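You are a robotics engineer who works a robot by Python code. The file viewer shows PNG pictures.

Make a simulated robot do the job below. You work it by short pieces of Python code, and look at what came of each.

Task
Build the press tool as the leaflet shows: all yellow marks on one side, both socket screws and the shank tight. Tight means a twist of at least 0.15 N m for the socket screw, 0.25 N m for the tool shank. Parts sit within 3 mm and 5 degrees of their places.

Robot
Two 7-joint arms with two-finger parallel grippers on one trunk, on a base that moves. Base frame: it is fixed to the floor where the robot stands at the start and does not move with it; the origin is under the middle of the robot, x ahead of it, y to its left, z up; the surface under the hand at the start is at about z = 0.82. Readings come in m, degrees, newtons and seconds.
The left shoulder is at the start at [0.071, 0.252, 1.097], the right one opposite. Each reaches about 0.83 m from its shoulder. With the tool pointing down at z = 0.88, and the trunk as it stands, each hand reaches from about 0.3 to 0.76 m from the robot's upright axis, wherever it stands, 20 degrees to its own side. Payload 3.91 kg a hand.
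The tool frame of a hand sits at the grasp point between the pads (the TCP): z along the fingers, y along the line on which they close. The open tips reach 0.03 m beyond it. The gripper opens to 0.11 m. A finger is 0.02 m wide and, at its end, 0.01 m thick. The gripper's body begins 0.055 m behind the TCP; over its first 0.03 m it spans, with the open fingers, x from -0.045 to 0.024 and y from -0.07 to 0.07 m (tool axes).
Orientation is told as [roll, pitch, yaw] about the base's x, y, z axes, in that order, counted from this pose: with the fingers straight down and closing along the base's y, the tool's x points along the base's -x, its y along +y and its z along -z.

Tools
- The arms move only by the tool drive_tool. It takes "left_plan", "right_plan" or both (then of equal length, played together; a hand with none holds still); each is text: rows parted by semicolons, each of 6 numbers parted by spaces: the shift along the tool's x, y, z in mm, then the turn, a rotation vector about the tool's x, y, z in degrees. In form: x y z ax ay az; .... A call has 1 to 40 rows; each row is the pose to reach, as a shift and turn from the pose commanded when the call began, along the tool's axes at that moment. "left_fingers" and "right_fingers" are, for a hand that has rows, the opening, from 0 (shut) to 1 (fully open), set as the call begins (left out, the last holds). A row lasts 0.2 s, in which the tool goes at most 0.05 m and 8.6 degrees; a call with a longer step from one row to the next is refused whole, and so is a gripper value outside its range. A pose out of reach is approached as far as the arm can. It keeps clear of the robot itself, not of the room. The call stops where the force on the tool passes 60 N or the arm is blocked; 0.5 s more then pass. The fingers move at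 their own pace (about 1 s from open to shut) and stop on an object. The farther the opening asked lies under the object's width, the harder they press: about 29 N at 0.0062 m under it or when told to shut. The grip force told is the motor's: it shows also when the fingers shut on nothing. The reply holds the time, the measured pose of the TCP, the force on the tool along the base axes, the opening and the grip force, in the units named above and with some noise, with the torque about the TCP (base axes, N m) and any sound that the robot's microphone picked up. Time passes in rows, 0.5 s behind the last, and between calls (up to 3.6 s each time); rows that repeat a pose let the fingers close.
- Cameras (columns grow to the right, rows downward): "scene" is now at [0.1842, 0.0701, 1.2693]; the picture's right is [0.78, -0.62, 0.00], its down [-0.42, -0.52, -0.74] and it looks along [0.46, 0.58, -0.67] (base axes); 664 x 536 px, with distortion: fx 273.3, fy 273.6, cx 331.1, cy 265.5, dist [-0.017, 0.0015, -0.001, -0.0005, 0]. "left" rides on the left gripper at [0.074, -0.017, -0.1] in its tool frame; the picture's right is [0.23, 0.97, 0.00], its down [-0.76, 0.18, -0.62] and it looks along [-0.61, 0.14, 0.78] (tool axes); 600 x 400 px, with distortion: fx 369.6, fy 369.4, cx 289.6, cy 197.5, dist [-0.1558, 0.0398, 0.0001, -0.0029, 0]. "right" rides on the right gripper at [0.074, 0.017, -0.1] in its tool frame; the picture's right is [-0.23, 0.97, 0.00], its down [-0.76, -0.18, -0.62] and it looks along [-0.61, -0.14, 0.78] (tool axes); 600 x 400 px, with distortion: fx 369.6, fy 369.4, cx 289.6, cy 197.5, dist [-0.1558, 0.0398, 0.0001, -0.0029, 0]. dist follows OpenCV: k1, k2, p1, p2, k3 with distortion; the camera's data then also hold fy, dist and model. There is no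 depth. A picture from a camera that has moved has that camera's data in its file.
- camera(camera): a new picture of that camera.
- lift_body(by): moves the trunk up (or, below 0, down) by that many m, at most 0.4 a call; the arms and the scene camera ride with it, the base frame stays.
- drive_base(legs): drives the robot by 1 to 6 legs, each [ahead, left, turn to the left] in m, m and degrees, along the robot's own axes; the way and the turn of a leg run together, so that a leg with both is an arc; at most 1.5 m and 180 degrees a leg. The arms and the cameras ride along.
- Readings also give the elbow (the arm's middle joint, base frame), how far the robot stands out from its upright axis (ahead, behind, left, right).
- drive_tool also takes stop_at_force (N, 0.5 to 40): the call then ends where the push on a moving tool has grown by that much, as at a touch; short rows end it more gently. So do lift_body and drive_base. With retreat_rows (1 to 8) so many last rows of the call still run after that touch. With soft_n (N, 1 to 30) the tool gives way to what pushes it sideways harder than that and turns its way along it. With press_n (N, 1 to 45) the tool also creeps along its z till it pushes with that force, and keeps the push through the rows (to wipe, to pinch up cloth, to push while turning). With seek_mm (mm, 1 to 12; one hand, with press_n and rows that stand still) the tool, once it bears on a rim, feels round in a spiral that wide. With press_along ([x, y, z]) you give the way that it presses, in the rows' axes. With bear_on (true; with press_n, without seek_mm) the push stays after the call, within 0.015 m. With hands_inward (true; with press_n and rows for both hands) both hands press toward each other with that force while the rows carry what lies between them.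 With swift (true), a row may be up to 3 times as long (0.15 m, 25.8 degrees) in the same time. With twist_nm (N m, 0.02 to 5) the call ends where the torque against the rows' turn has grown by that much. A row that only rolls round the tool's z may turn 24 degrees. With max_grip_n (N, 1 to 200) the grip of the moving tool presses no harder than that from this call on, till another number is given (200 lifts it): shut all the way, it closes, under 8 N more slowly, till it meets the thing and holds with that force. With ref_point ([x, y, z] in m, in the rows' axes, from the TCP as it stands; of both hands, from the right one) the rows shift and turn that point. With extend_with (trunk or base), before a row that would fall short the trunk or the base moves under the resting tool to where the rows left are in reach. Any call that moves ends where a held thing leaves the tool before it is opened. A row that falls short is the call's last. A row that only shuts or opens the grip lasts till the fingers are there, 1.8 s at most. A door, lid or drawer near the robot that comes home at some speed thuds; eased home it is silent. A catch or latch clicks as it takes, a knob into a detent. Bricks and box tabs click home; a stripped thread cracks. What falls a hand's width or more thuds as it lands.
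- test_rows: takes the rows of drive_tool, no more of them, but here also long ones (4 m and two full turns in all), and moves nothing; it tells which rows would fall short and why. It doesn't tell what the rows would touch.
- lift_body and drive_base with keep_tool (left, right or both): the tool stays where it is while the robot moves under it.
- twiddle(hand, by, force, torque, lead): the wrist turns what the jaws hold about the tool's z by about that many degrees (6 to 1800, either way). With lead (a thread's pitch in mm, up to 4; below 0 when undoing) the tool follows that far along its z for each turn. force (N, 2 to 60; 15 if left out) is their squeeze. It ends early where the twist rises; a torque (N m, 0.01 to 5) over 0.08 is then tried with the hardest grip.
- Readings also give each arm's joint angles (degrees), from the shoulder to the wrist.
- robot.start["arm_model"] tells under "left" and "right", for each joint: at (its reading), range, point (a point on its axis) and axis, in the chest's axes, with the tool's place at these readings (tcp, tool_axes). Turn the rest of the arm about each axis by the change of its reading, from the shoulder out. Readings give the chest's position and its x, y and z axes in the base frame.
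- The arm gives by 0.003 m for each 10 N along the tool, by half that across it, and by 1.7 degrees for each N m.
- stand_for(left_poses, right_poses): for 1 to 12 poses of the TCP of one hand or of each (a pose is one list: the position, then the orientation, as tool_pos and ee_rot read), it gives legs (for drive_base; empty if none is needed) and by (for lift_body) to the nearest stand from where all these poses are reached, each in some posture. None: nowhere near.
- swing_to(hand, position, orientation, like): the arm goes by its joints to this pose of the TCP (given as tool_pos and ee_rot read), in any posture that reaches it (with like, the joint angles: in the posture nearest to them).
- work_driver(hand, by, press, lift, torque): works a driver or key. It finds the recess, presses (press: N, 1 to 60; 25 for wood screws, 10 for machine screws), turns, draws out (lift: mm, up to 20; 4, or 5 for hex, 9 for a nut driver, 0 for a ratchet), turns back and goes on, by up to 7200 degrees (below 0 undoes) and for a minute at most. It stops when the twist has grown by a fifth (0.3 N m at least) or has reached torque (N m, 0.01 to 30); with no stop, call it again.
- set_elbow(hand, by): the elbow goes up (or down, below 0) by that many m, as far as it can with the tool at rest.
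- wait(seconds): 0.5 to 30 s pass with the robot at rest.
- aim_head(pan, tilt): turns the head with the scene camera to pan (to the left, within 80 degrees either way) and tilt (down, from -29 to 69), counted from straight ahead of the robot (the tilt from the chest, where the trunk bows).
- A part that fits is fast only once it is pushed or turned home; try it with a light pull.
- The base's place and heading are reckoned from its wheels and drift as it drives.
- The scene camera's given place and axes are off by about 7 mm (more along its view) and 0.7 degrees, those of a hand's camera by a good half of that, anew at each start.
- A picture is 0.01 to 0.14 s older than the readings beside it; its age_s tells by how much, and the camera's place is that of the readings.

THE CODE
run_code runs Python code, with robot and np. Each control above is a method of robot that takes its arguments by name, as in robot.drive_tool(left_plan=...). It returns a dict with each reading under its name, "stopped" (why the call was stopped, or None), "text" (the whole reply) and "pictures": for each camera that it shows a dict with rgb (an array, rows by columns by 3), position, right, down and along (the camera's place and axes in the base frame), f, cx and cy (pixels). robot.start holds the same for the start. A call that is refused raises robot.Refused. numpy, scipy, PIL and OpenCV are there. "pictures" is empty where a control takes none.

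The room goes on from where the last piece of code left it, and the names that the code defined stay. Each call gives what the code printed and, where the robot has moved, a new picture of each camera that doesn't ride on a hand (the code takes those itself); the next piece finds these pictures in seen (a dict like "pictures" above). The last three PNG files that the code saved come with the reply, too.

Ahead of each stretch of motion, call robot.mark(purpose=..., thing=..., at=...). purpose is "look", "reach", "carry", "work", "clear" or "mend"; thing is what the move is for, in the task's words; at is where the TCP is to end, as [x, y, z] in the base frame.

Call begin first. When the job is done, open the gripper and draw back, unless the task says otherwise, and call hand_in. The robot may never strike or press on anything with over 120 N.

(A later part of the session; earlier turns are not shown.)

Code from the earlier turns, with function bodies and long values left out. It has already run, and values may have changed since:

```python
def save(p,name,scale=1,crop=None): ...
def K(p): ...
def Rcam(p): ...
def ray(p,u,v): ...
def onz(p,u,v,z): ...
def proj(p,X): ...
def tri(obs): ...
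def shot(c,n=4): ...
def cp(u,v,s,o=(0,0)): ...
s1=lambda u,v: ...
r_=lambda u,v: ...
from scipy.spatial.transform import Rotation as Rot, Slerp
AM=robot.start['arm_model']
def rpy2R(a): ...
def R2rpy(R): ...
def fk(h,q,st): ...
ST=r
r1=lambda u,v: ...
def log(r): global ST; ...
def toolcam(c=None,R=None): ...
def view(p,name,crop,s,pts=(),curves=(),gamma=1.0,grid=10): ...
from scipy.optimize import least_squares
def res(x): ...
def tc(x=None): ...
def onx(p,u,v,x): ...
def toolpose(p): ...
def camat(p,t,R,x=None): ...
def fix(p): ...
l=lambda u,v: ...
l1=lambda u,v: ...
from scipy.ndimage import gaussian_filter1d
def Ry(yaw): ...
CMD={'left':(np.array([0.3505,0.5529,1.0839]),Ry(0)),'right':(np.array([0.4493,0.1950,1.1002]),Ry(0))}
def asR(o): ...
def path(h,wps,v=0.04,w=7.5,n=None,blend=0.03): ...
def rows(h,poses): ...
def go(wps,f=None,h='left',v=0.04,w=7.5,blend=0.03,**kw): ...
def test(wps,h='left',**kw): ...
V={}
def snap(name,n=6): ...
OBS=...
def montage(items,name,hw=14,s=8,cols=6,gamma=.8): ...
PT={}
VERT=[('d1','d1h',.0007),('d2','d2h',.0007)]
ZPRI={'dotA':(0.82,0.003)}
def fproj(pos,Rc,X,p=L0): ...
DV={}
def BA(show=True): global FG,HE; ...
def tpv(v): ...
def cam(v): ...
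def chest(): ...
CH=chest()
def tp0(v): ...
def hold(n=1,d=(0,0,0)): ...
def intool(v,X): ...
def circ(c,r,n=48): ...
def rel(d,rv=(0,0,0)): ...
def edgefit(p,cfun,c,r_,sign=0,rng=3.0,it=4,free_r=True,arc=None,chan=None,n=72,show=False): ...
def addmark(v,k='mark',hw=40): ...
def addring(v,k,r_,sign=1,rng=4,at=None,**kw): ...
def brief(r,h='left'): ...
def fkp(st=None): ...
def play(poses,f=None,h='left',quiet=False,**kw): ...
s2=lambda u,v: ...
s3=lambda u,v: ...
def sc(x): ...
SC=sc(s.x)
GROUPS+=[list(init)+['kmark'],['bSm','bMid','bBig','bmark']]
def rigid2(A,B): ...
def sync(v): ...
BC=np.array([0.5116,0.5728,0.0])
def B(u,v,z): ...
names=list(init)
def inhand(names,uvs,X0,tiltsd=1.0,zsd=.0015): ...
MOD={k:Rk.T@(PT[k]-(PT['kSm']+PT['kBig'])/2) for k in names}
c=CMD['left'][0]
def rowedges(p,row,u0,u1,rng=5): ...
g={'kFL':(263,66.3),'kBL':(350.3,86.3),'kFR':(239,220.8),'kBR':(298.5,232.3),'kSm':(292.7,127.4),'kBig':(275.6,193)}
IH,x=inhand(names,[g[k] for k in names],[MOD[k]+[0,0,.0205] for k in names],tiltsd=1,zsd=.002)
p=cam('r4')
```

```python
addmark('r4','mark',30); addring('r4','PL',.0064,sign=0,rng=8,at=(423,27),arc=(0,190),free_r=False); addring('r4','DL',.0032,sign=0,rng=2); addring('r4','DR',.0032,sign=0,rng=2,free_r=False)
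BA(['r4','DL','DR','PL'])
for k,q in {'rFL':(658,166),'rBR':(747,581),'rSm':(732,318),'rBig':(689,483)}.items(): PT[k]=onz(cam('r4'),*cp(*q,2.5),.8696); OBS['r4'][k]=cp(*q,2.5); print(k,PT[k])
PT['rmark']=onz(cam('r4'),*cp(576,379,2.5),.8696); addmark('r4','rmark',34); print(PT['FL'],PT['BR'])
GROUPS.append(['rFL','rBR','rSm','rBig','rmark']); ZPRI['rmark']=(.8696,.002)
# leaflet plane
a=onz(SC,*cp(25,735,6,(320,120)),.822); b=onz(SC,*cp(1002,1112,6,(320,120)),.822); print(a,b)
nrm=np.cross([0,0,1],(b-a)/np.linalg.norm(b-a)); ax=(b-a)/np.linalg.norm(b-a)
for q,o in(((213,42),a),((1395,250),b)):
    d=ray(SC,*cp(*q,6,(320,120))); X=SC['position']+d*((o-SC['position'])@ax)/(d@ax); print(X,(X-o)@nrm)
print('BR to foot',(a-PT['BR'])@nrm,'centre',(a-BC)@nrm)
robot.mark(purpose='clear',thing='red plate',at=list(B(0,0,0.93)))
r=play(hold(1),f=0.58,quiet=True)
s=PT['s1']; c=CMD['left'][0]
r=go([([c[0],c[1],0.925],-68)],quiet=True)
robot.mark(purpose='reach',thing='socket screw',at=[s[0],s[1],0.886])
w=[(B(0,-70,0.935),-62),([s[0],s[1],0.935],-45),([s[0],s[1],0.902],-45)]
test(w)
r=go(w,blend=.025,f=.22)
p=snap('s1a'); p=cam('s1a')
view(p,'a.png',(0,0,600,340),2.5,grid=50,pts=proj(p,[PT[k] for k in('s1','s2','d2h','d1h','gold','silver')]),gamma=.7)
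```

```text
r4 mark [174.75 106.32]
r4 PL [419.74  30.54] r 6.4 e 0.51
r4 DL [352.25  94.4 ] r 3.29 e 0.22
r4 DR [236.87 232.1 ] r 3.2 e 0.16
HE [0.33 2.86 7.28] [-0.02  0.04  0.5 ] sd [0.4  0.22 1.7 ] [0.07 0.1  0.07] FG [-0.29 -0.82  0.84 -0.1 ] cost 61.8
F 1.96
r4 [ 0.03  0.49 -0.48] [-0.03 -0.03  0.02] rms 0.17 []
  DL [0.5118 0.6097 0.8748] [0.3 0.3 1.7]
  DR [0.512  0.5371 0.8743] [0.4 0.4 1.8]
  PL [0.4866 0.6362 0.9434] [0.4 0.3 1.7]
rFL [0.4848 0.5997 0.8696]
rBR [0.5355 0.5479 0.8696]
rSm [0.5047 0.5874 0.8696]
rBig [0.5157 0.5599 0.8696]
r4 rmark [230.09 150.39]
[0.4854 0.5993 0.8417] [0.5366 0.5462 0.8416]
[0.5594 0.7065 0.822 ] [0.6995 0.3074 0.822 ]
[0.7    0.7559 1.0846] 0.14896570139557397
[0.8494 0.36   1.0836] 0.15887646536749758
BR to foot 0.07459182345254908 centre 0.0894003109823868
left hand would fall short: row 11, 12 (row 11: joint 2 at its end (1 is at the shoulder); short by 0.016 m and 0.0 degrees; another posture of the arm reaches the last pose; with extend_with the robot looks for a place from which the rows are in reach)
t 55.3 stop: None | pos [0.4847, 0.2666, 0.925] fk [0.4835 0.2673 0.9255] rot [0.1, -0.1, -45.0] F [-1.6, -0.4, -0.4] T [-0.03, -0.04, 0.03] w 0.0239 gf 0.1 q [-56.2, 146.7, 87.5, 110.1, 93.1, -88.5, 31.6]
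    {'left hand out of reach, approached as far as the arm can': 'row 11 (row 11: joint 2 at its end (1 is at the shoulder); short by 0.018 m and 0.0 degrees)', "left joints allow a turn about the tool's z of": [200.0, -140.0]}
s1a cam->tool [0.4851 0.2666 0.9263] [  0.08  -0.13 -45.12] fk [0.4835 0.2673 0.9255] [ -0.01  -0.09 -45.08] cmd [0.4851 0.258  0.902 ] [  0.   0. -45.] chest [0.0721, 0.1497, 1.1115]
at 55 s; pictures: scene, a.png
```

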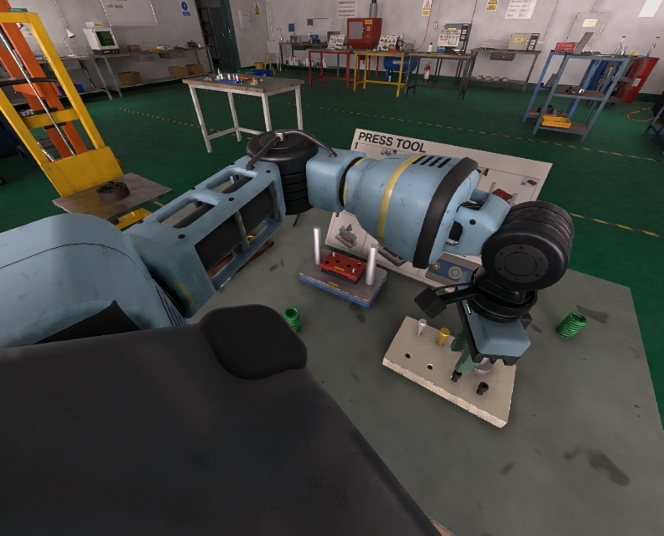

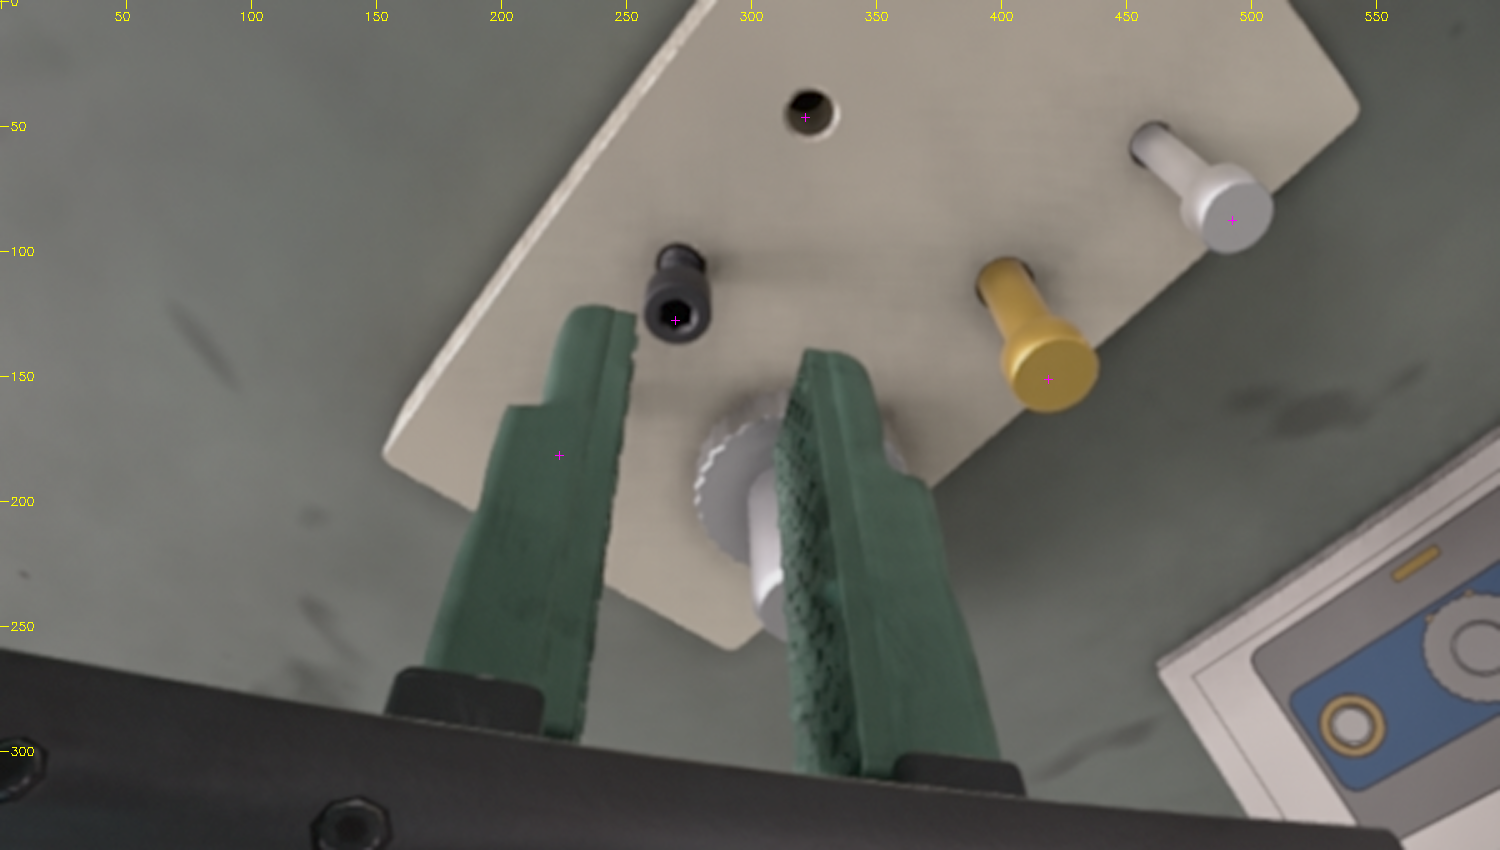

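```python
LIM=np.array(AM['left']['range'])
def ik(p,R,q0,fixj=None,st=None):
    st=st or CH
    def f(q):
        t,Rr,_=fk('left',q,st); e=np.r_[(t-p)*1000,Rot.from_matrix(Rr@R.T).as_rotvec(degrees=True)*3,(q-q0)*1e-3]
        return np.r_[e,(q[fixj[0]]-fixj[1])*3] if fixj else e
    s=least_squares(f,np.array(q0,float)); return s.x,np.abs(s.fun[:6]).max()
def nullscan(p,R,q0,step=8,n=30):
    q,e=ik(p,R,q0); out=[]
    for sg in(-1,1):
        qq=q.copy(); prev=None; L=[]
        for i in range(n):
            t0,R0_,_=fk('left',qq,CH); J=np.array([np.r_[(fk('left',qq+d*.01,CH)[0]-t0)*1000,Rot.from_matrix(fk('left',qq+d*.01,CH)[1]@R0_.T).as_rotvec(degrees=True)] for d in np.eye(7)]).T
            v=np.linalg.svd(J)[2][-1]; v=v*np.sign(v[0])*sg if prev is None else v*np.sign(v@prev); prev=v
            qq,e=ik(p,R,qq+v*step); L.append(qq.copy())
        out=L[::-1]+[q] if sg<0 else out+L
    for qq in out:
        m=np.minimum(qq-LIM[:,0],LIM[:,1]-qq); print(qq.round(0),'margin',m.min().round(0),m.argmin()+1,'elbow',fk('left',qq,CH)[2][3].round(3))
print(ST['left_elbow'])
nullscan(np.array([0.4985,0.2197,0.885]),Ry(-45),ST['left_joint angles'],step=14,n=14)
```

```text
[0.3846, 0.5584, 1.1203]
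[-117.  204.  169.  103.  -20. -139.  -37.] margin -57.0 2 elbow [0.279 0.26  0.861]
[-116.  199.  165.  103.  -11. -140.  -30.] margin -52.0 2 elbow [0.29  0.283 0.857]
[-114.  195.  161.  103.   -1. -141.  -22.] margin -48.0 1 elbow [0.3   0.306 0.855]
[-113.  191.  157.  103.    9. -141.  -14.] margin -47.0 1 elbow [0.31  0.329 0.856]
[-111.  186.  153.  103.   19. -139.   -6.] margin -45.0 1 elbow [0.32  0.352 0.86 ]
[-108.  182.  149.  103.   28. -137.    2.] margin -42.0 1 elbow [0.331 0.375 0.868]
[-105.  177.  144.  103.   38. -134.    8.] margin -39.0 1 elbow [0.342 0.399 0.878]
[-102.  173.  139.  103.   46. -130.   15.] margin -36.0 1 elbow [0.354 0.424 0.894]
[ -97.  168.  133.  103.   54. -125.   20.] margin -31.0 1 elbow [0.366 0.447 0.914]
[ -92.  164.  126.  103.   62. -119.   24.] margin -26.0 1 elbow [0.376 0.468 0.938]
[ -87.  161.  119.  103.   68. -113.   28.] margin -21.0 1 elbow [0.386 0.486 0.967]
[ -80.  158.  111.  103.   74. -106.   30.] margin -14.0 1 elbow [0.393 0.499 0.998]
[-73. 156. 103. 103.  79. -99.  32.] margin -9.0 2 elbow [0.399 0.509 1.03 ]
[-67. 155.  94. 103.  85. -93.  33.] margin -8.0 2 elbow [0.403 0.513 1.064]
[-60. 155.  85. 103.  90. -86.  33.] margin -8.0 2 elbow [0.405 0.513 1.098]
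[-53. 156.  77. 103.  95. -79.  33.] margin -9.0 2 elbow [0.405 0.508 1.132]
[-46. 158.  69. 103. 100. -72.  32.] margin -11.0 2 elbow [0.402 0.499 1.166]
[-39. 161.  61. 103. 106. -65.  30.] margin -14.0 2 elbow [0.398 0.485 1.197]
[-34. 165.  53. 103. 112. -58.  27.] margin -18.0 2 elbow [0.391 0.466 1.227]
[-29. 169.  46. 103. 119. -52.  24.] margin -22.0 2 elbow [0.383 0.445 1.252]
[-24. 173.  40. 103. 127. -47.  19.] margin -26.0 2 elbow [0.374 0.421 1.273]
[-21. 178.  35. 103. 136. -42.  13.] margin -31.0 2 elbow [0.364 0.397 1.289]
[-18. 182.  30. 103. 145. -38.   6.] margin -35.0 2 elbow [0.354 0.373 1.301]
[-16. 186.  26. 103. 155. -36.  -1.] margin -39.0 2 elbow [0.345 0.351 1.308]
[-14. 190.  23. 103. 165. -34.  -9.] margin -43.0 2 elbow [0.335 0.329 1.313]
[-12. 194.  19. 103. 175. -33. -17.] margin -47.0 2 elbow [0.326 0.309 1.315]
[-11. 198.  16. 103. 185. -33. -25.] margin -51.0 2 elbow [0.317 0.288 1.315]
[-10. 202.  13. 103. 195. -34. -33.] margin -55.0 2 elbow [0.308 0.268 1.313]
[ -9. 207.   9. 103. 205. -36. -41.] margin -60.0 2 elbow [0.298 0.247 1.309]
at 55 s; pictures: none, as the robot has not moved
```

```python
def chest_at(x,y,hd):
    Rz=Rot.from_euler('z',hd,degrees=True).as_matrix(); return {'chest position':np.array([x,y,0])+Rz@[0.053,0,1.1085],'chest axes':CH['chest axes']@Rz.T}
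TG={'s2':([.4985,.2197,.885],-45),'shank':([.538,.251,.89],-45),'spr2':([.76,.174,.875],-20),'spr1':([.34,.524,.875],0),'silver':([.51,.351,.9],0),'blue':([.3665,.8677,.866],-71),'bluehi':([.42,.75,1.0],-71),'base':([.512,.573,.90],-68),'basehi':([.512,.573,1.02],-68)}
for (x,y,hd) in[(0.02,.15,-25),(0.02,.15,-30),(0.02,.13,-28),(0.0,.13,-32)]:
    st=chest_at(x,y,hd); print((x,y,hd))
    for k,(p_,yw) in TG.items():
        best=None
        for j1 in(-55,-40,-25):
            q,e=ik(np.array(p_),Ry(yw),np.array([j1,110 if p_[1]<.4 else 70,65,100,95,-80,0.]),(0,j1),st); m=np.minimum(q-LIM[:,0],LIM[:,1]-q)
            if best is None or m.min()-e>best[0]: best=(m.min()-e,q,e,m.argmin()+1)
        print('   ',k,best[1].round(0),'margin %.0f j%d err %.1f'%(best[0],best[3],best[2]),'elbow',fk('left',best[1],st)[2][3].round(2))
```

```text
(0.02, 0.15, -25)
    s2 [-40. 121.  62. 128.  92. -76.  46.] margin 16 j4 err 0.0 elbow [0.47 0.52 1.15]
    shank [-40. 115.  63. 122.  92. -78.  35.] margin 22 j4 err 0.0 elbow [0.46 0.54 1.14]
    spr2 [-55. 147.  71.  54. 103. -79.  25.] margin -0 j2 err 0.0 elbow [0.52 0.37 1.11]
    spr1 [ -25.   31.   73.  148.   76. -116.   25.] margin -4 j4 err 0.0 elbow [0.08 0.62 0.94]
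    silver [-40.  93.  68. 131.  89. -87.  69.] margin 13 j4 err 0.0 elbow [0.37 0.63 1.1 ]
    blue [ -40.   48.   86.   73.   74.  -97. -106.] margin 18 j6 err 0.0 elbow [0.13 0.67 1.03]
    bluehi [ -55.   51.  105.   96.   89. -109.  -79.] margin 6 j6 err 0.0 elbow [0.14 0.68 1.09]
    base [-40.  64.  76. 116.  84. -98. -42.] margin 17 j6 err 0.0 elbow [0.22 0.68 1.05]
    basehi [ -55.   69.  107.  112.   97. -111.  -41.] margin 4 j6 err 0.0 elbow [0.24 0.68 1.1 ]
(0.02, 0.15, -30)
    s2 [-40. 111.  62. 132.  89. -79.  47.] margin 12 j4 err 0.0 elbow [0.48 0.52 1.14]
    shank [-40. 106.  64. 127.  90. -81.  36.] margin 17 j4 err 0.0 elbow [0.46 0.55 1.13]
    spr2 [-55. 137.  74.  63.  99. -80.  29.] margin 10 j2 err 0.0 elbow [0.54 0.38 1.11]
    spr1 [ -40.   24.   80.  148.   79. -105.   22.] margin -4 j4 err 0.0 elbow [0.05 0.61 0.99]
    silver [-55.  84.  83. 134.  89. -89.  68.] margin 10 j4 err 0.0 elbow [0.37 0.63 1.09]
    blue [ -40.   43.   91.   70.   71.  -98. -110.] margin 17 j6 err 0.0 elbow [0.15 0.65 1.02]
    bluehi [ -55.   44.  106.   95.   88. -110.  -83.] margin 5 j6 err 0.0 elbow [0.14 0.66 1.09]
    base [ -40.   56.   80.  117.   83. -101.  -46.] margin 14 j6 err 0.0 elbow [0.22 0.66 1.04]
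    basehi [ -55.   61.  108.  113.   97. -111.  -43.] margin 4 j6 err 0.0 elbow [0.24 0.67 1.1 ]
(0.02, 0.13, -28)
    s2 [-40. 111.  62. 132.  89. -79.  44.] margin 12 j4 err 0.0 elbow [0.46 0.52 1.13]
    shank [-40. 106.  64. 126.  90. -81.  33.] margin 18 j4 err 0.0 elbow [0.45 0.54 1.13]
    spr2 [-55. 138.  73.  62. 100. -80.  27.] margin 9 j2 err 0.0 elbow [0.53 0.37 1.11]
    spr1 [ -40.   27.   80.  145.   79. -104.   20.] margin -1 j4 err 0.0 elbow [0.05 0.6  1.  ]
    silver [-40.  84.  69. 133.  88. -91.  65.] margin 11 j4 err 0.0 elbow [0.35 0.62 1.09]
    blue [ -40.   47.   90.   64.   71.  -97. -113.] margin 18 j6 err 0.0 elbow [0.16 0.64 1.03]
    bluehi [ -55.   48.  106.   91.   87. -110.  -85.] margin 5 j6 err 0.0 elbow [0.15 0.65 1.09]
    base [ -40.   58.   79.  113.   83. -100.  -48.] margin 15 j6 err 0.0 elbow [0.22 0.65 1.04]
    basehi [ -55.   63.  107.  110.   95. -111.  -46.] margin 4 j6 err 0.0 elbow [0.24 0.65 1.1 ]
(0.0, 0.13, -32)
    s2 [-40. 104.  63. 132.  89. -81.  41.] margin 12 j4 err 0.0 elbow [0.45 0.52 1.12]
    shank [-40.  99.  65. 125.  89. -84.  31.] margin 19 j4 err 0.0 elbow [0.43 0.54 1.11]
    spr2 [-55. 133.  73.  61. 100. -80.  24.] margin 11 j1 err 0.0 elbow [0.52 0.36 1.11]
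    spr1 [ -40.   24.   82.  142.   79. -104.   18.] margin 2 j4 err 0.0 elbow [0.05 0.59 0.99]
    silver [-40.  78.  71. 131.  87. -93.  62.] margin 13 j4 err 0.0 elbow [0.34 0.61 1.07]
    blue [ -40.   47.   92.   58.   69.  -97. -116.] margin 18 j6 err 0.0 elbow [0.17 0.63 1.03]
    bluehi [ -55.   46.  106.   87.   85. -110.  -88.] margin 5 j6 err 0.0 elbow [0.15 0.64 1.09]
    base [ -40.   55.   81.  110.   82. -101.  -51.] margin 14 j6 err 0.0 elbow [0.21 0.63 1.04]
    basehi [ -55.   60.  107.  107.   94. -112.  -49.] margin 3 j6 err 0.0 elbow [0.23 0.64 1.09]
at 55 s; pictures: none, as the robot has not moved
```

```python
OBS['s1a']={}; addring('s1a','s1',.0064,sign=0,at=(270.3,125.8),rng=2,arc=(340,200)); addring('s1a','gold',.0068,sign=0,at=(421.3,149.5),rng=2); addring('s1a','silver',.0053,sign=0,at=(493.5,86),rng=2); OBS['s1a']['d2h']=cp(812,115,2.5); OBS['s1a']['s1']=(270.3,125.8)
BA(['s1a','s1','s2','gold','silver'])
robot.mark(purpose='reach',thing='socket screw',at=[0.485,0.258,0.886])
r=log(robot.drive_base(legs=[[-0.010,-0.023,-26]],keep_tool='left')); print(r['text'])
p=snap('s1b'); p=cam('s1b')
view(p,'a.png',(0,0,600,340),2.5,grid=50,pts=proj(p,[PT[k] for k in('s1','s2','d2h','d1h','gold','silver')]),gamma=.7)
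```

```text
s1a s1 [270.54 125.41] r 6.36 e 0.1
s1a gold [421.95 150.2 ] r 7.66 e 0.18
s1a silver [494.59  86.92] r 6.13 e 0.11
HE [0.16 2.86 7.48] [-0.02  0.02  0.48] sd [0.38 0.22 1.7 ] [0.07 0.09 0.06] FG [-0.31 -0.83  0.78 -0.19] cost 66.2
F 2.0
s1a [-0.05 -0.76  0.01] [-0.02  0.01  0.01] rms 0.2 []
  gold [0.5247 0.3139 0.878 ] [0.7 0.3 1.8]
  s1 [0.4838 0.2587 0.8654] [0.7 0.4 2. ]
  s2 [0.4967 0.2211 0.8653] [0.8 0.7 2. ]
  silver [0.5113 0.3521 0.8787] [0.7 0.4 1.8]
clock: 59.5
left_tool_pos: [0.4847, 0.2665, 0.9252]
left_ee_rot: [-0.1, -0.2, -45.2]
left_force: [0.1, 0.1, 0.9]
left_torque: [0.04, -0.04, -0.06]
left_grip_width: 0.0239
left_finger_force: 0.1
left_joint angles: [-50.5, 102.5, 83.3, 133.1, 93.2, -90.3, 36.5]
left_elbow: [0.408, 0.5657, 1.1109]
right_tool_pos: [0.2273, -0.2788, 1.1009]
right_ee_rot: [-0.1, 0.1, -26.1]
right_force: [0.1, 0.5, 1.0]
right_torque: [-0.02, 0.0, 0.04]
right_grip_width: 0.1099
right_finger_force: 0.1
right_joint angles: [143.6, 59.8, -80.2, 121.9, 117.3, -108.5, 67.7]
right_elbow: [-0.0027, -0.4506, 1.179]
trunk travel left (down, up): [-0.362, 0.152]
robot x, y, heading: [0.0019, 0.124, -25.9]
stands out: [0.428, 0.303, 0.639, 0.593]
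chest position: [0.0541, 0.1056, 1.108]
chest axes: [[0.7782, -0.381, -0.4992], [0.4396, 0.8982, -0.0002], [0.4485, -0.2193, 0.8665]]
head pan, tilt: [51.4, 42.1]
s1b cam->tool [0.485  0.2665 0.9266] [ -0.02  -0.2  -45.1 ] fk [0.4856 0.2662 0.9257] [ -0.06  -0.23 -45.06] cmd [0.4851 0.258  0.902 ] [  0.   0. -45.] chest [0.0541, 0.1056, 1.108]
at 60 s; pictures: scene, a.png
```

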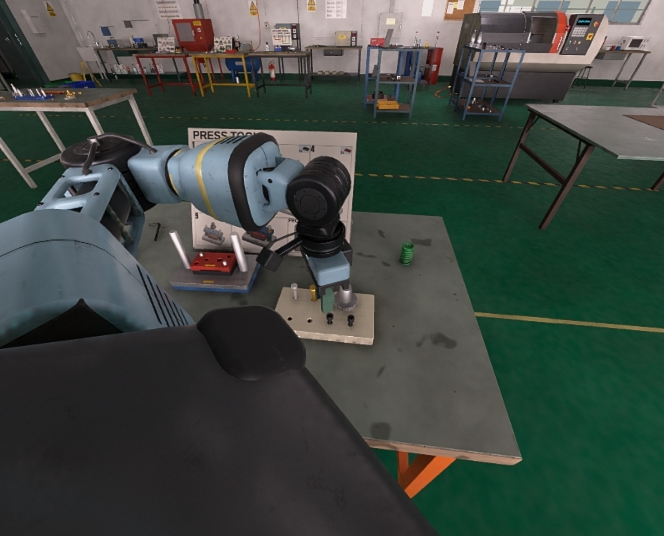

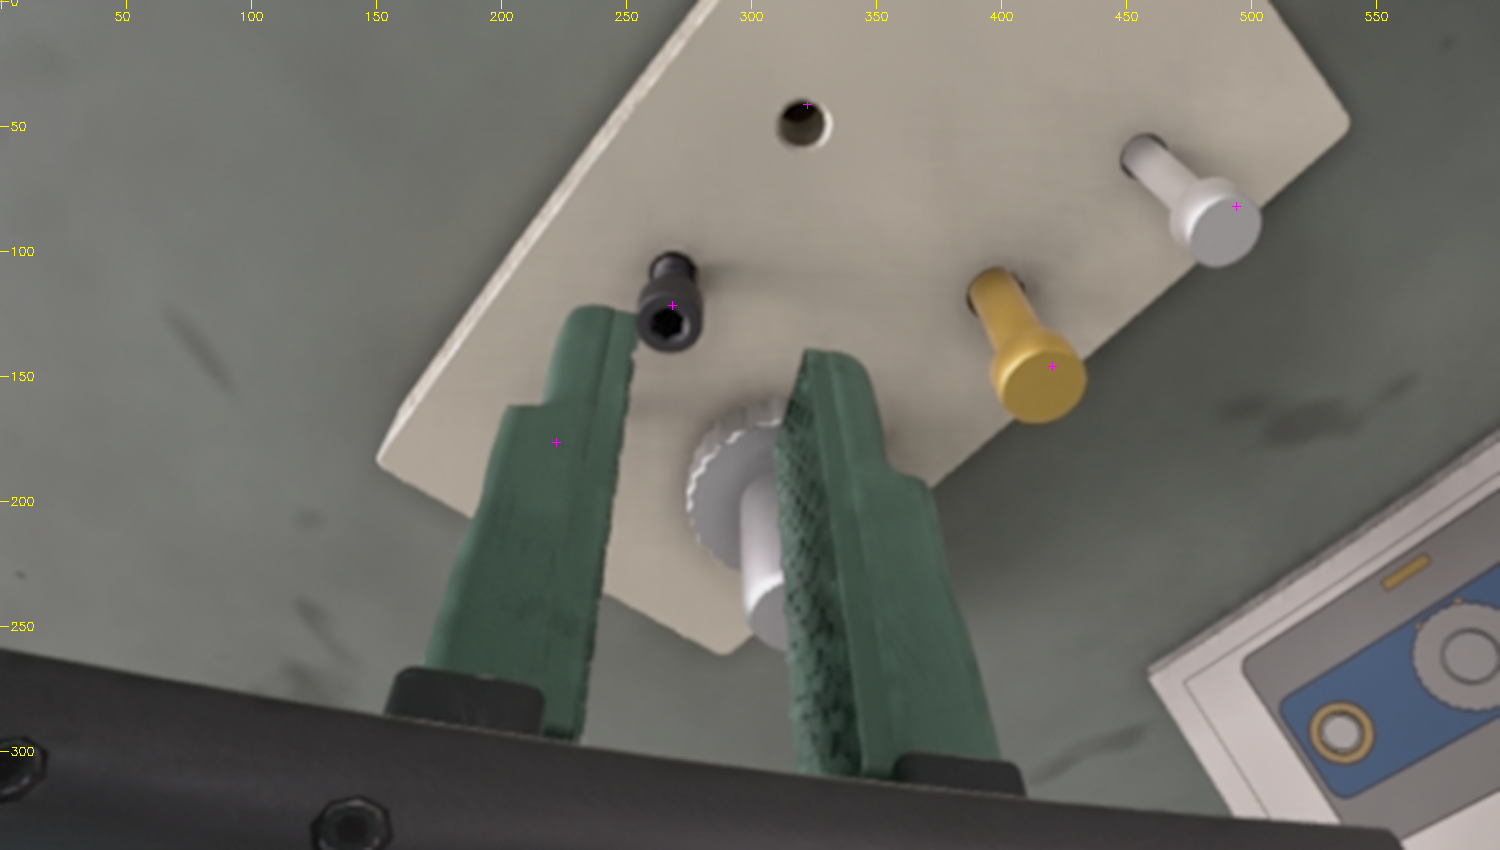

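```python
ODO=np.zeros(3); T2=59.0
def fkp(st=None):
    st=st or ST; t,R=fk('left',st['left_joint angles'],st)[:2]
    if st['clock']>T2:
        Rz=Rot.from_euler('z',ODO[2]).as_matrix(); o=np.array([0.49,0.42,0]); t=Rz@(t-o)+o+[ODO[0],ODO[1],0]; R=Rz@R
    return t,R
def locate(v,st=.001,sr=.12,show=True):
    t,R=tp0(v); ks=[k for k in OBS[v]]; X=np.array([PT[k] for k in ks]); uv=np.array([OBS[v][k] for k in ks])
    f=lambda d:np.r_[(proj(camat(V[v],t+d[:3],Rot.from_rotvec(d[3:]).as_matrix()@R),X)-uv).ravel()/.4,d[:2]/st,d[2]/.0007,d[3:]/np.radians(sr)]
    s=least_squares(f,np.zeros(6),x_scale=1e-3); DV[v]=s.x
    if show: print('locate',v,(s.x[:3]*1e3).round(2),np.degrees(s.x[3:]).round(2),dict(zip(ks,(s.fun[:-6].reshape(-1,2)*.4).round(1).tolist())))
OBS['s1b']={}; addring('s1b','s1',.0064,sign=0,at=(267,129),rng=2,arc=(340,170)); addring('s1b','gold',.0076,sign=0,at=(417,154),rng=2); addring('s1b','silver',.0061,sign=0,at=(490,92),rng=2); OBS['s1b']['d2h']=cp(804,123,2.5)
locate('s1b',.005); ODO[:2]=DV['s1b'][:2]; locate('s1b')
p=cam('d1b'); s=PT['s1']; c=onz(p,*OBS['d1b']['s1'],s[2])
view(p,'a.png',(40,65,115,135),12,curves=[proj(p,circ(c-[0,0,h],.0065)) for h in(0,.008,.012)],gamma=.5)
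print(intool('s1b',PT['s1'])*1e3)
```

```text
s1b s1 [267.28 129.1 ] r 6.26 e 0.1
s1b gold [417.33 154.78] r 7.67 e 0.15
s1b silver [489.73  92.64] r 6.14 e 0.1
locate s1b [-3.    2.86 -0.11] [-0.13 -0.02  0.22] {'s1': [0.1, 0.3], 'gold': [-0.1, -0.4], 'silver': [0.3, -0.6], 'd2h': [-0.2, 0.7]}
locate s1b [-0.01  0.   -0.1 ] [-0.13 -0.02  0.22] {'s1': [0.1, 0.3], 'gold': [-0.1, -0.4], 'silver': [0.3, -0.6], 'd2h': [-0.2, 0.7]}
[-7.8575 -6.3481 60.3139]
at 60 s; pictures: a.png
```

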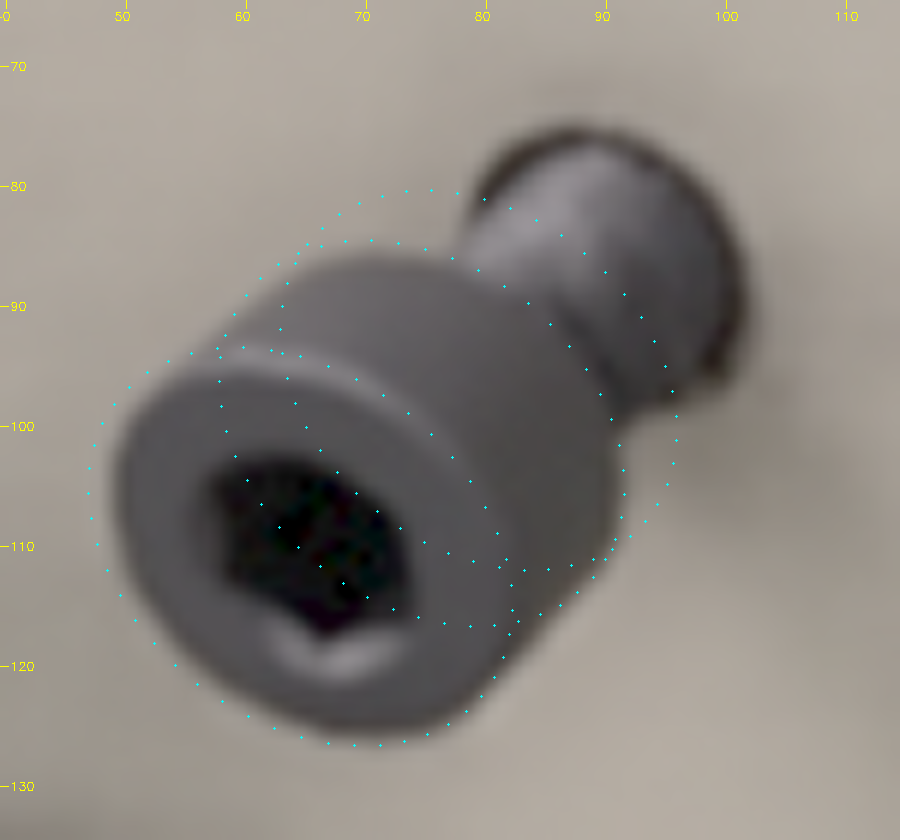

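```python
CMD['left']=(tpv('s1b')[0],Ry(-45))
r=go([rel([-7.8,-6.3,24]),rel([-7.8,-6.3,37.6])],v=.02,blend=.006)
p=snap('s1c'); 
OBS['s1c']={}; addring('s1c','s1',.0064,sign=0,rng=4,arc=(340,200),free_r=False); addring('s1c','gold',.0076,sign=0,rng=4); addring('s1c','silver',.0061,sign=0,rng=4); locate('s1c')
print(intool('s1c',PT['s1'])*1e3)
p=cam('s1c'); view(p,'a.png',(200,60,400,240),5,curves=[proj(p,circ(PT['s1'],.0064)),proj(tc(),circ([0,0,.0227],.001))],gamma=.6)
```

```text
t 60.7 stop: None | pos [0.4854, 0.2567, 0.8877] fk [0.4835 0.2587 0.888 ] rot [0.0, -0.2, -45.2] F [0.1, 0.0, 0.4] T [-0.03, 0.01, -0.02] w 0.0239 gf 0.2 q [-46.6, 105.3, 71.1, 132.4, 88.5, -83.1, 38.2]
    {"left joints allow a turn about the tool's z of": [210.0, -130.0]}
s1c cam->tool [0.4866 0.2572 0.8869] [  0.05  -0.01 -45.1 ] fk [0.4865 0.2558 0.888 ] [ -0.02  -0.18 -45.08] cmd [0.4836 0.2591 0.888 ] [  0.   0. -45.] chest [0.0538, 0.1055, 1.1075]
s1c s1 [282.61 159.38] r 6.4 e 0.1
s1c gold [468.69 193.6 ] r 7.73 e 0.12
s1c silver [564.11 119.99] r 6.16 e 0.13
locate s1c [ 0.89 -0.07  0.37] [-0.16  0.04  0.29] {'s1': [0.2, 1.1], 'gold': [-0.5, -0.6], 'silver': [0.3, -0.5]}
[ 0.5585 -0.2807 22.9741]
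at 61 s; pictures: scene, a.png
```

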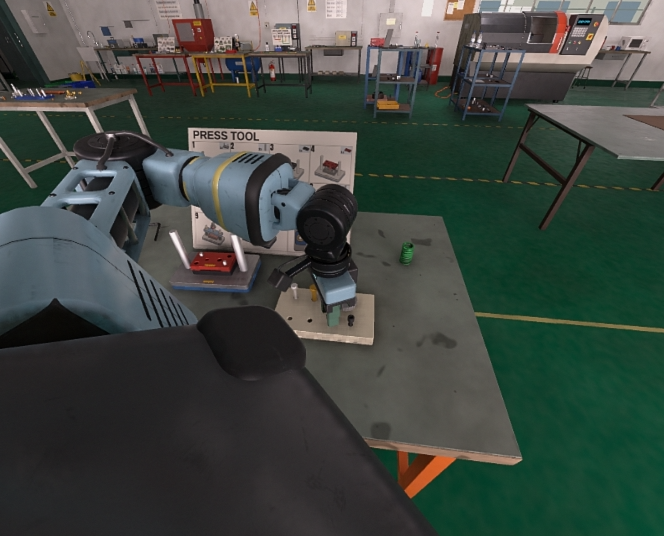

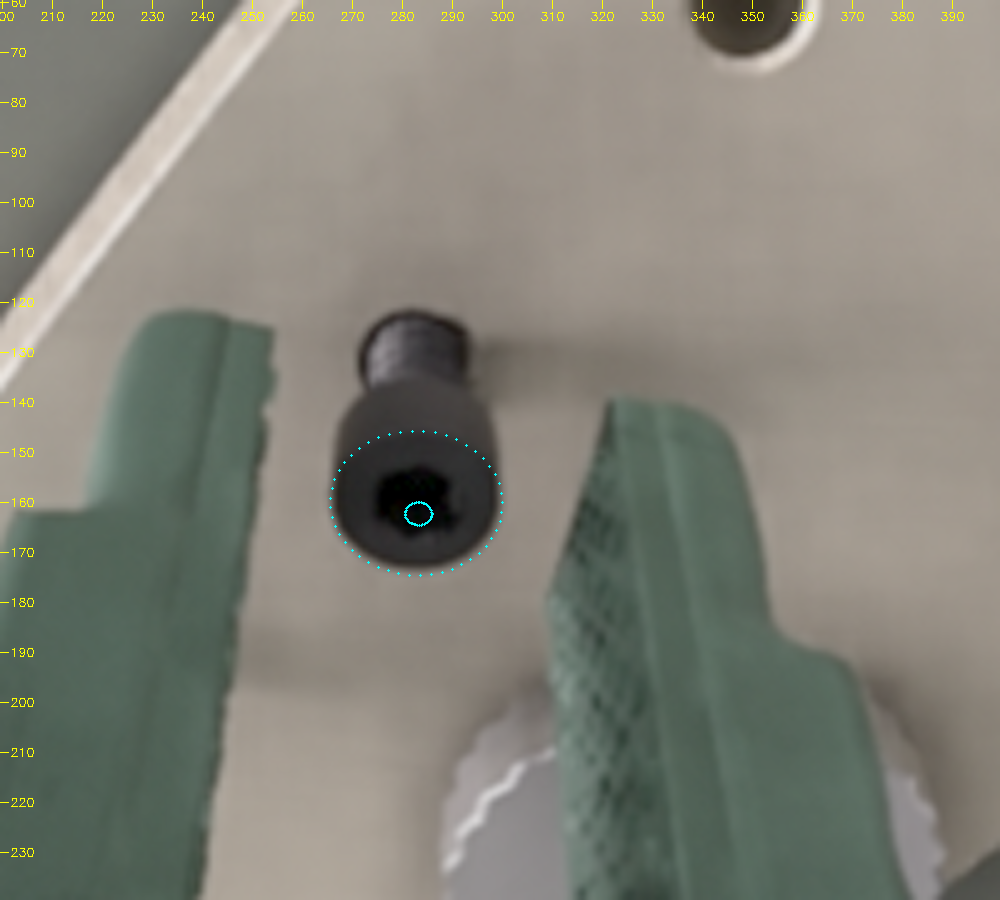

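```python
def go(wps,f=None,h='left',v=0.04,w=7.5,blend=0.03,**kw):
    ps=path(h,wps,v,w,blend=blend); t=robot.test_rows(**{h+'_plan':rows(h,ps)})['text']
    if 'every row is in reach' not in t: raise RuntimeError(t)
    return play(ps,f,h,**kw)
r=play([rel([.7,-.3,0])],f=0)
h=PT['rFL']; c=CMD['left'][0]
robot.mark(purpose='carry',thing='socket screw',at=[h[0],h[1],0.908])
r=go([([c[0],c[1],0.952],-45),(B(0,-50,0.956),-45),([h[0],h[1],0.954],-45),([h[0],h[1],0.944],-45)],blend=.025)
p=snap('s1d'); p=cam('s1d')
view(p,'a.png',(0,0,600,340),2.5,grid=50,pts=proj(p,[PT[k] for k in('rFL','rBR','rSm','rBig','rmark','mark','DL','DR','PL')]),gamma=.7)
```

```text
t 61.3 stop: None | pos [0.4852, 0.2547, 0.8868] fk [0.4827 0.2582 0.8884] rot [0.0, -0.2, -45.2] F [0.1, -0.2, 0.3] T [0.01, -0.04, 0.01] w 0.0117 gf 29.2 q [-46.6, 105.3, 71.2, 132.6, 88.5, -83.1, 38.4]
    {"left joints allow a turn about the tool's z of": [210.0, -130.0]}
t 64.4 stop: None | pos [0.4871, 0.5971, 0.9415] fk [0.4836 0.6002 0.9426] rot [0.0, -0.2, -45.2] F [0.3, 0.6, 0.2] T [0.0, -0.02, -0.01] w 0.0116 gf 29.2 q [-45.4, 60.2, 88.7, 110.9, 87.3, -103.2, -28.1]
    {"left joints allow a turn about the tool's z of": [140.0, -200.0]}
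s1d cam->tool [0.4861 0.5969 0.9416] [  0.    -0.1  -45.11] fk [0.4866 0.5973 0.9426] [  0.    -0.18 -45.05] cmd [0.4849 0.5996 0.944 ] [  0.   0. -45.] chest [0.0523, 0.1055, 1.1092]
at 64 s; pictures: scene, a.png
```

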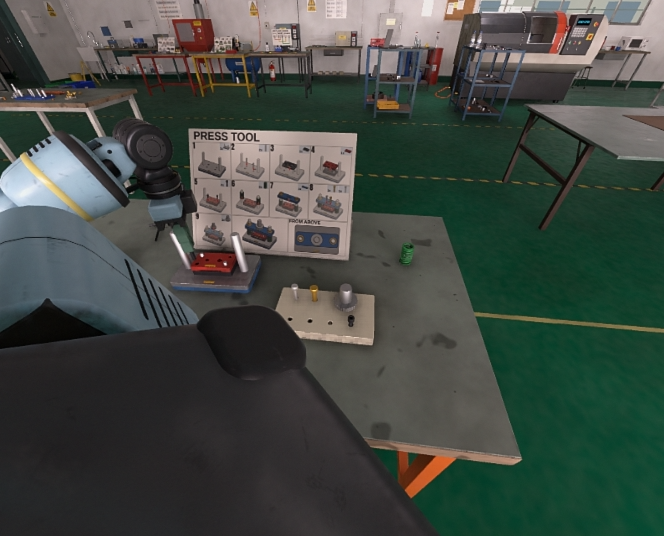

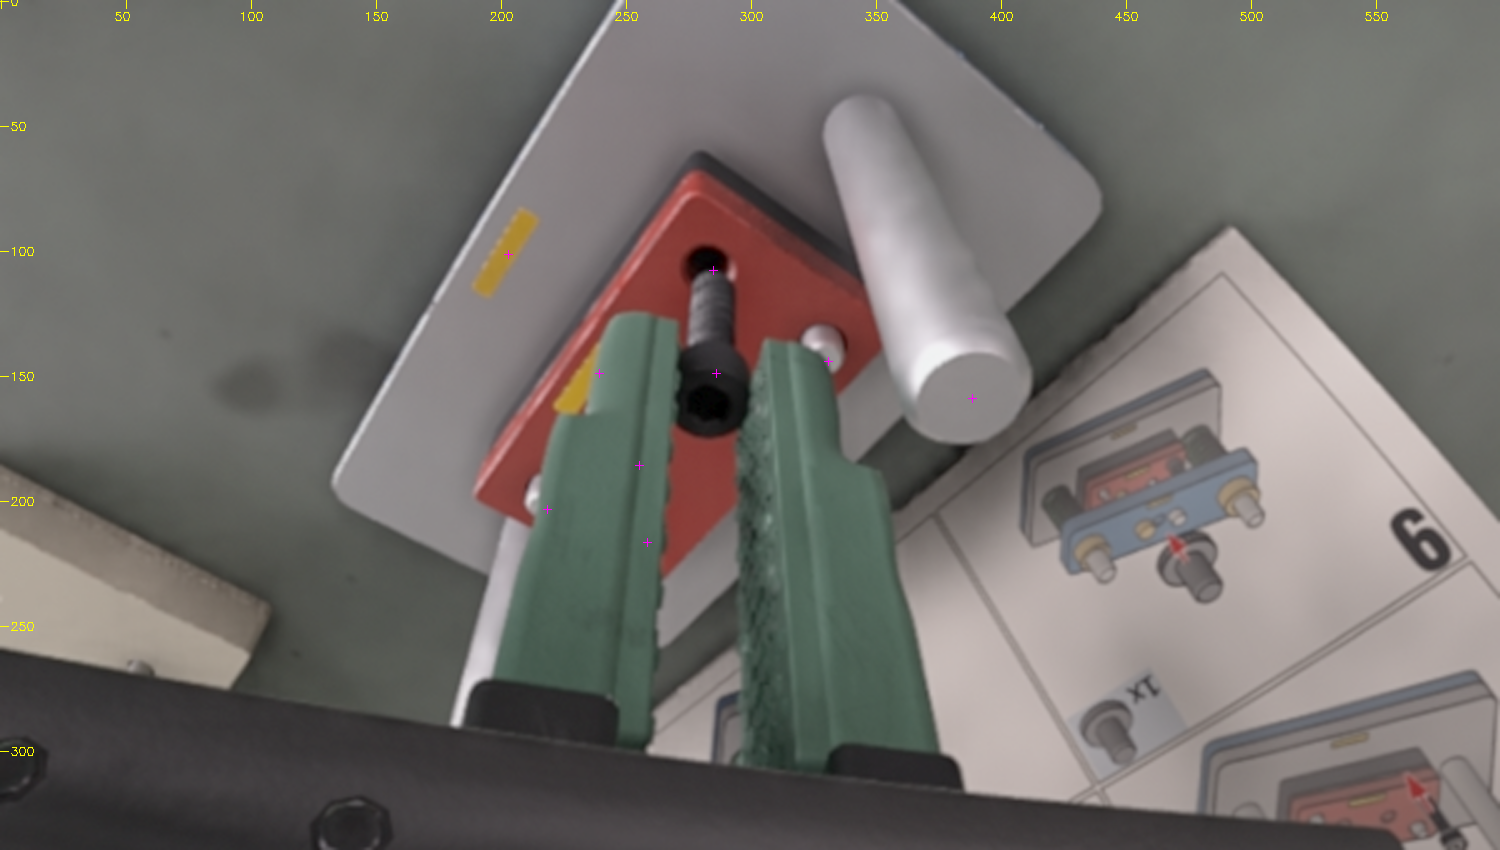

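```python
OBS['s1d']={}; addmark('s1d','mark',22); addring('s1d','PL',.0064,sign=0,rng=3); addring('s1d','DL',.0032,sign=0,rng=2,at=(329.5,142),free_r=False,arc=(270,60)); locate('s1d')
print('hole',intool('s1d',PT['rFL'])*1e3,intool('s1d',PT['FL'])*1e3)
c,rr,e=edgefit(V['s1d'],tc(),[0,0,.023],.0064,rng=2,arc=(30,150),free_r=False); print('head',c*1e3,e)
print('shank edges',rowedges(V['s1d'],117,275.5,293.5,3))
p=cam('s1d'); view(p,'a.png',(240,80,350,190),10,curves=[proj(tc(),circ([c[0],c[1],z],r_)) for z,r_ in((.023,.0064),(.066,.0035))]+[proj(p,circ(PT['rFL'],.0053)),proj(p,circ(PT['DL'],.0032))],gamma=.6)
S2=shot('scene',8); save(S2,'b.png',8,(180,120,365,270))
```

```text
s1d mark [201.71 100.63]
s1d PL [387.59 159.47] r 6.51 e 0.12
s1d DL [330.36 142.34] r 3.2 e 0.42
locate s1d [ 0.45  0.25 -0.35] [-0.12 -0.21 -0.01] {'mark': [0.2, -0.2], 'PL': [0.0, -0.6], 'DL': [-0.2, 1.2]}
hole [-0.6278 -0.0945 72.6868] [ -1.1655   0.0241 100.5516]
head [ 0.4534 -0.1079 23.    ] 0.09735425288267607
shank edges [np.float64(276.4000000000009), np.float64(293.80000000000075)]
at 64 s; pictures: a.png, b.png
```

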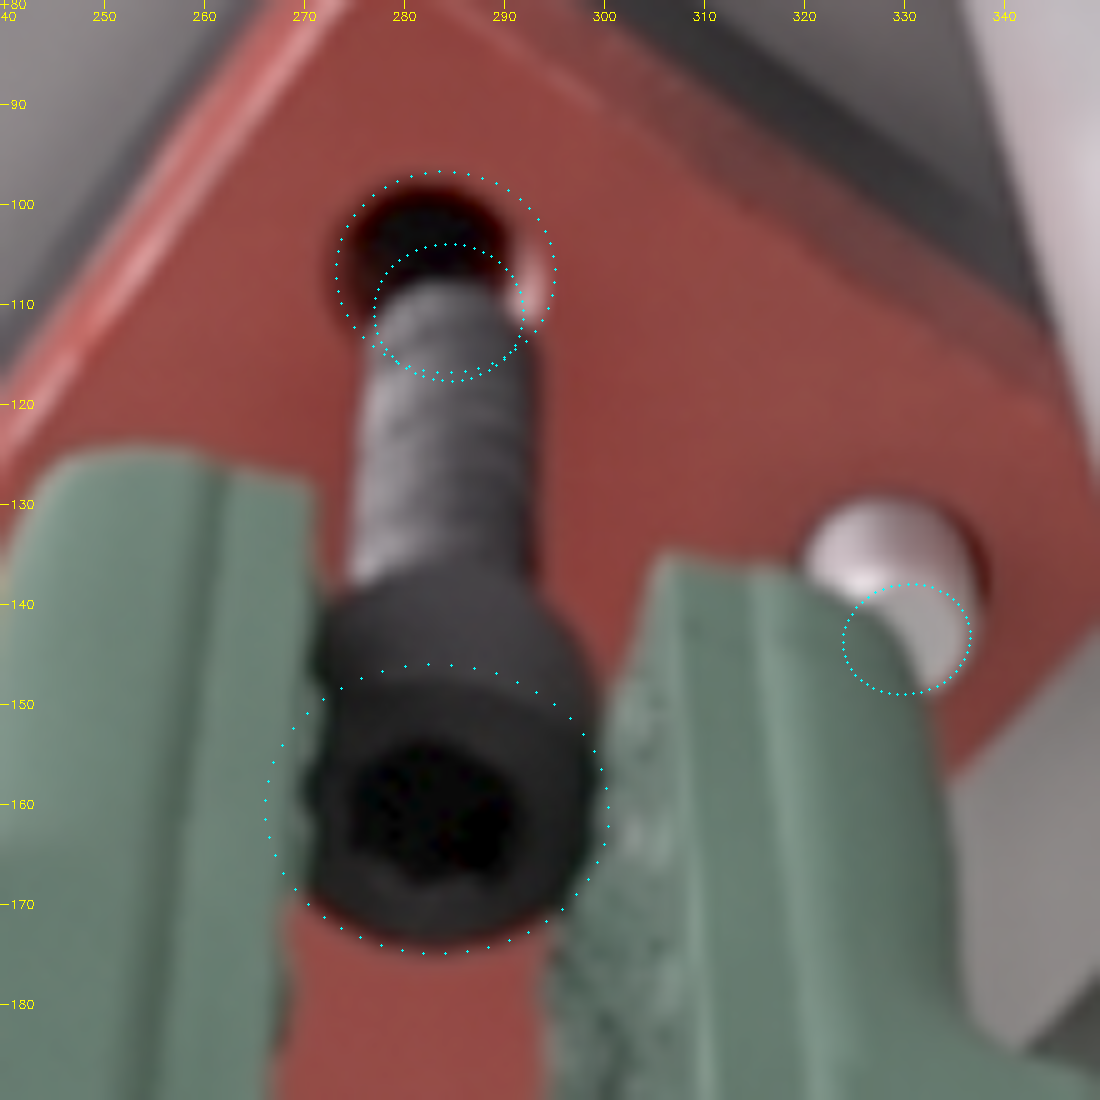

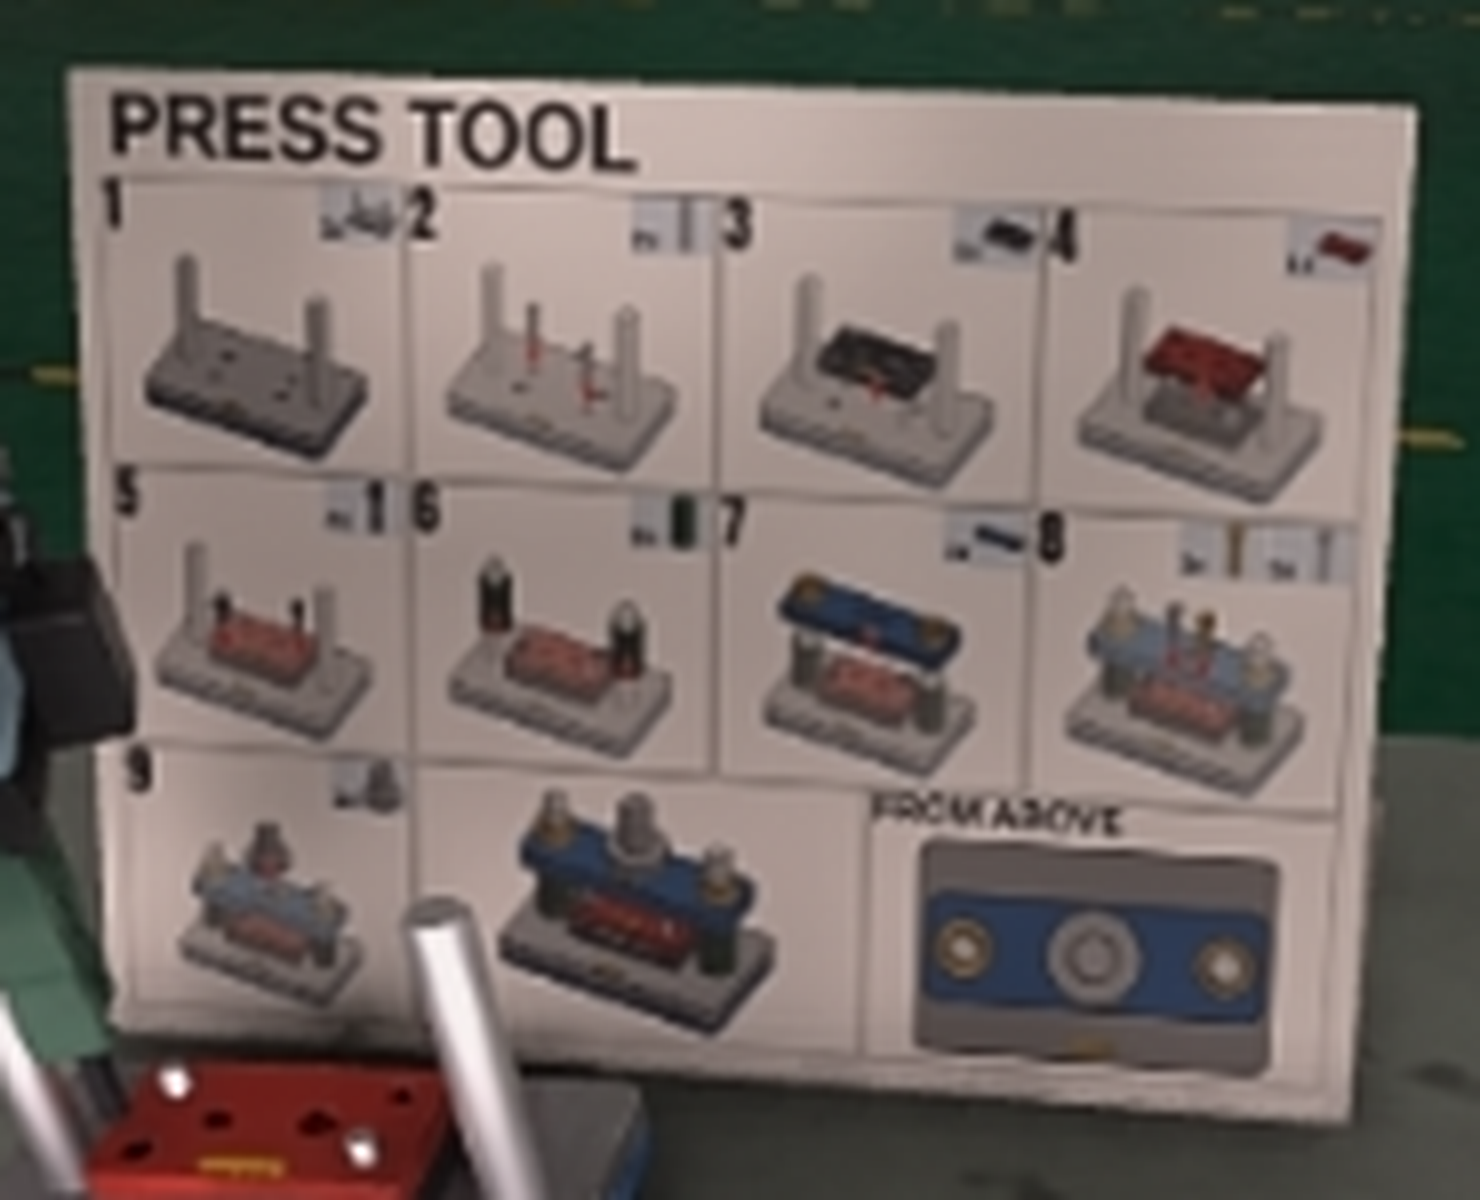

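```python
r=play([rel([-1.1,-.6,z]) for z in (4,8,11,14,19,24,29,33,35.5,37.5,39.5,41,42.5)],stop_at_force=4)
p=snap('s1e')
def loc_base(v,keys=('mark','PL'),rng=5):
    OBS[v]={}
    for k in keys:
        if k in('mark','rmark'): addmark(v,k,30)
        elif k=='PL': addring(v,'PL',.0065,sign=0,rng=rng,free_r=False)
        elif k in('DL','DR'): addring(v,k,.0032,sign=0,rng=2.5,free_r=False)
    locate(v)
loc_base('s1e')
c,rr,e=edgefit(V['s1e'],tc(),[0,0,.023],.0064,rng=2,arc=(30,150),free_r=False); print('head',c*1e3,e,'hole',intool('s1e',PT['rFL'])*1e3,intool('s1e',PT['FL'])*1e3,'pillar',intool('s1e',PT['PL'])*1e3)
p=cam('s1e'); view(p,'a.png',(150,60,490,300),4,curves=[proj(p,circ(PT['PL'],.0065)),proj(p,circ(PT['rFL'],.0053))],gamma=.6)
```

```text
t 67.3 stop: stopped in row 12 (left hand): the force on the tool changed by as much as was asked; the commanded pose now lies on the row's line, as far along as the tool got | pos [0.4871, 0.5962, 0.9064] fk [0.4842 0.5987 0.9059] rot [0.0, -0.1, -45.1] F [0.4, 0.1, 0.8] T [0.03, -0.02, -0.01] w 0.0116 gf 28.9 q [-45.2, 59.2, 82.3, 111.4, 84.8, -97.4, -28.3]
    {"left joints allow a turn about the tool's z of": [140.0, -200.0]}
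s1e cam->tool [0.4886 0.5951 0.9055] [  0.09  -0.19 -45.01] fk [0.4872 0.5958 0.9059] [  0.08  -0.18 -45.14] cmd [0.4842 0.5987 0.9059] [  0.   0. -45.] chest [0.0523, 0.1055, 1.1092]
s1e mark [186.71 130.31]
s1e PL [423.36 247.26] r 6.5 e 0.1
locate s1e [ 0.9   1.07 -0.77] [-0.1  -0.07  0.07] {'mark': [0.1, 0.3], 'PL': [0.0, -0.2]}
head [ 0.369 -0.254 23.   ] 0.08572705041096598 hole [ 0.2872 -0.2978 35.4826] [-0.3056 -0.1772 63.3464] pillar [ 24.5261  26.8271 -38.3658]
at 67 s; pictures: scene, a.png
```

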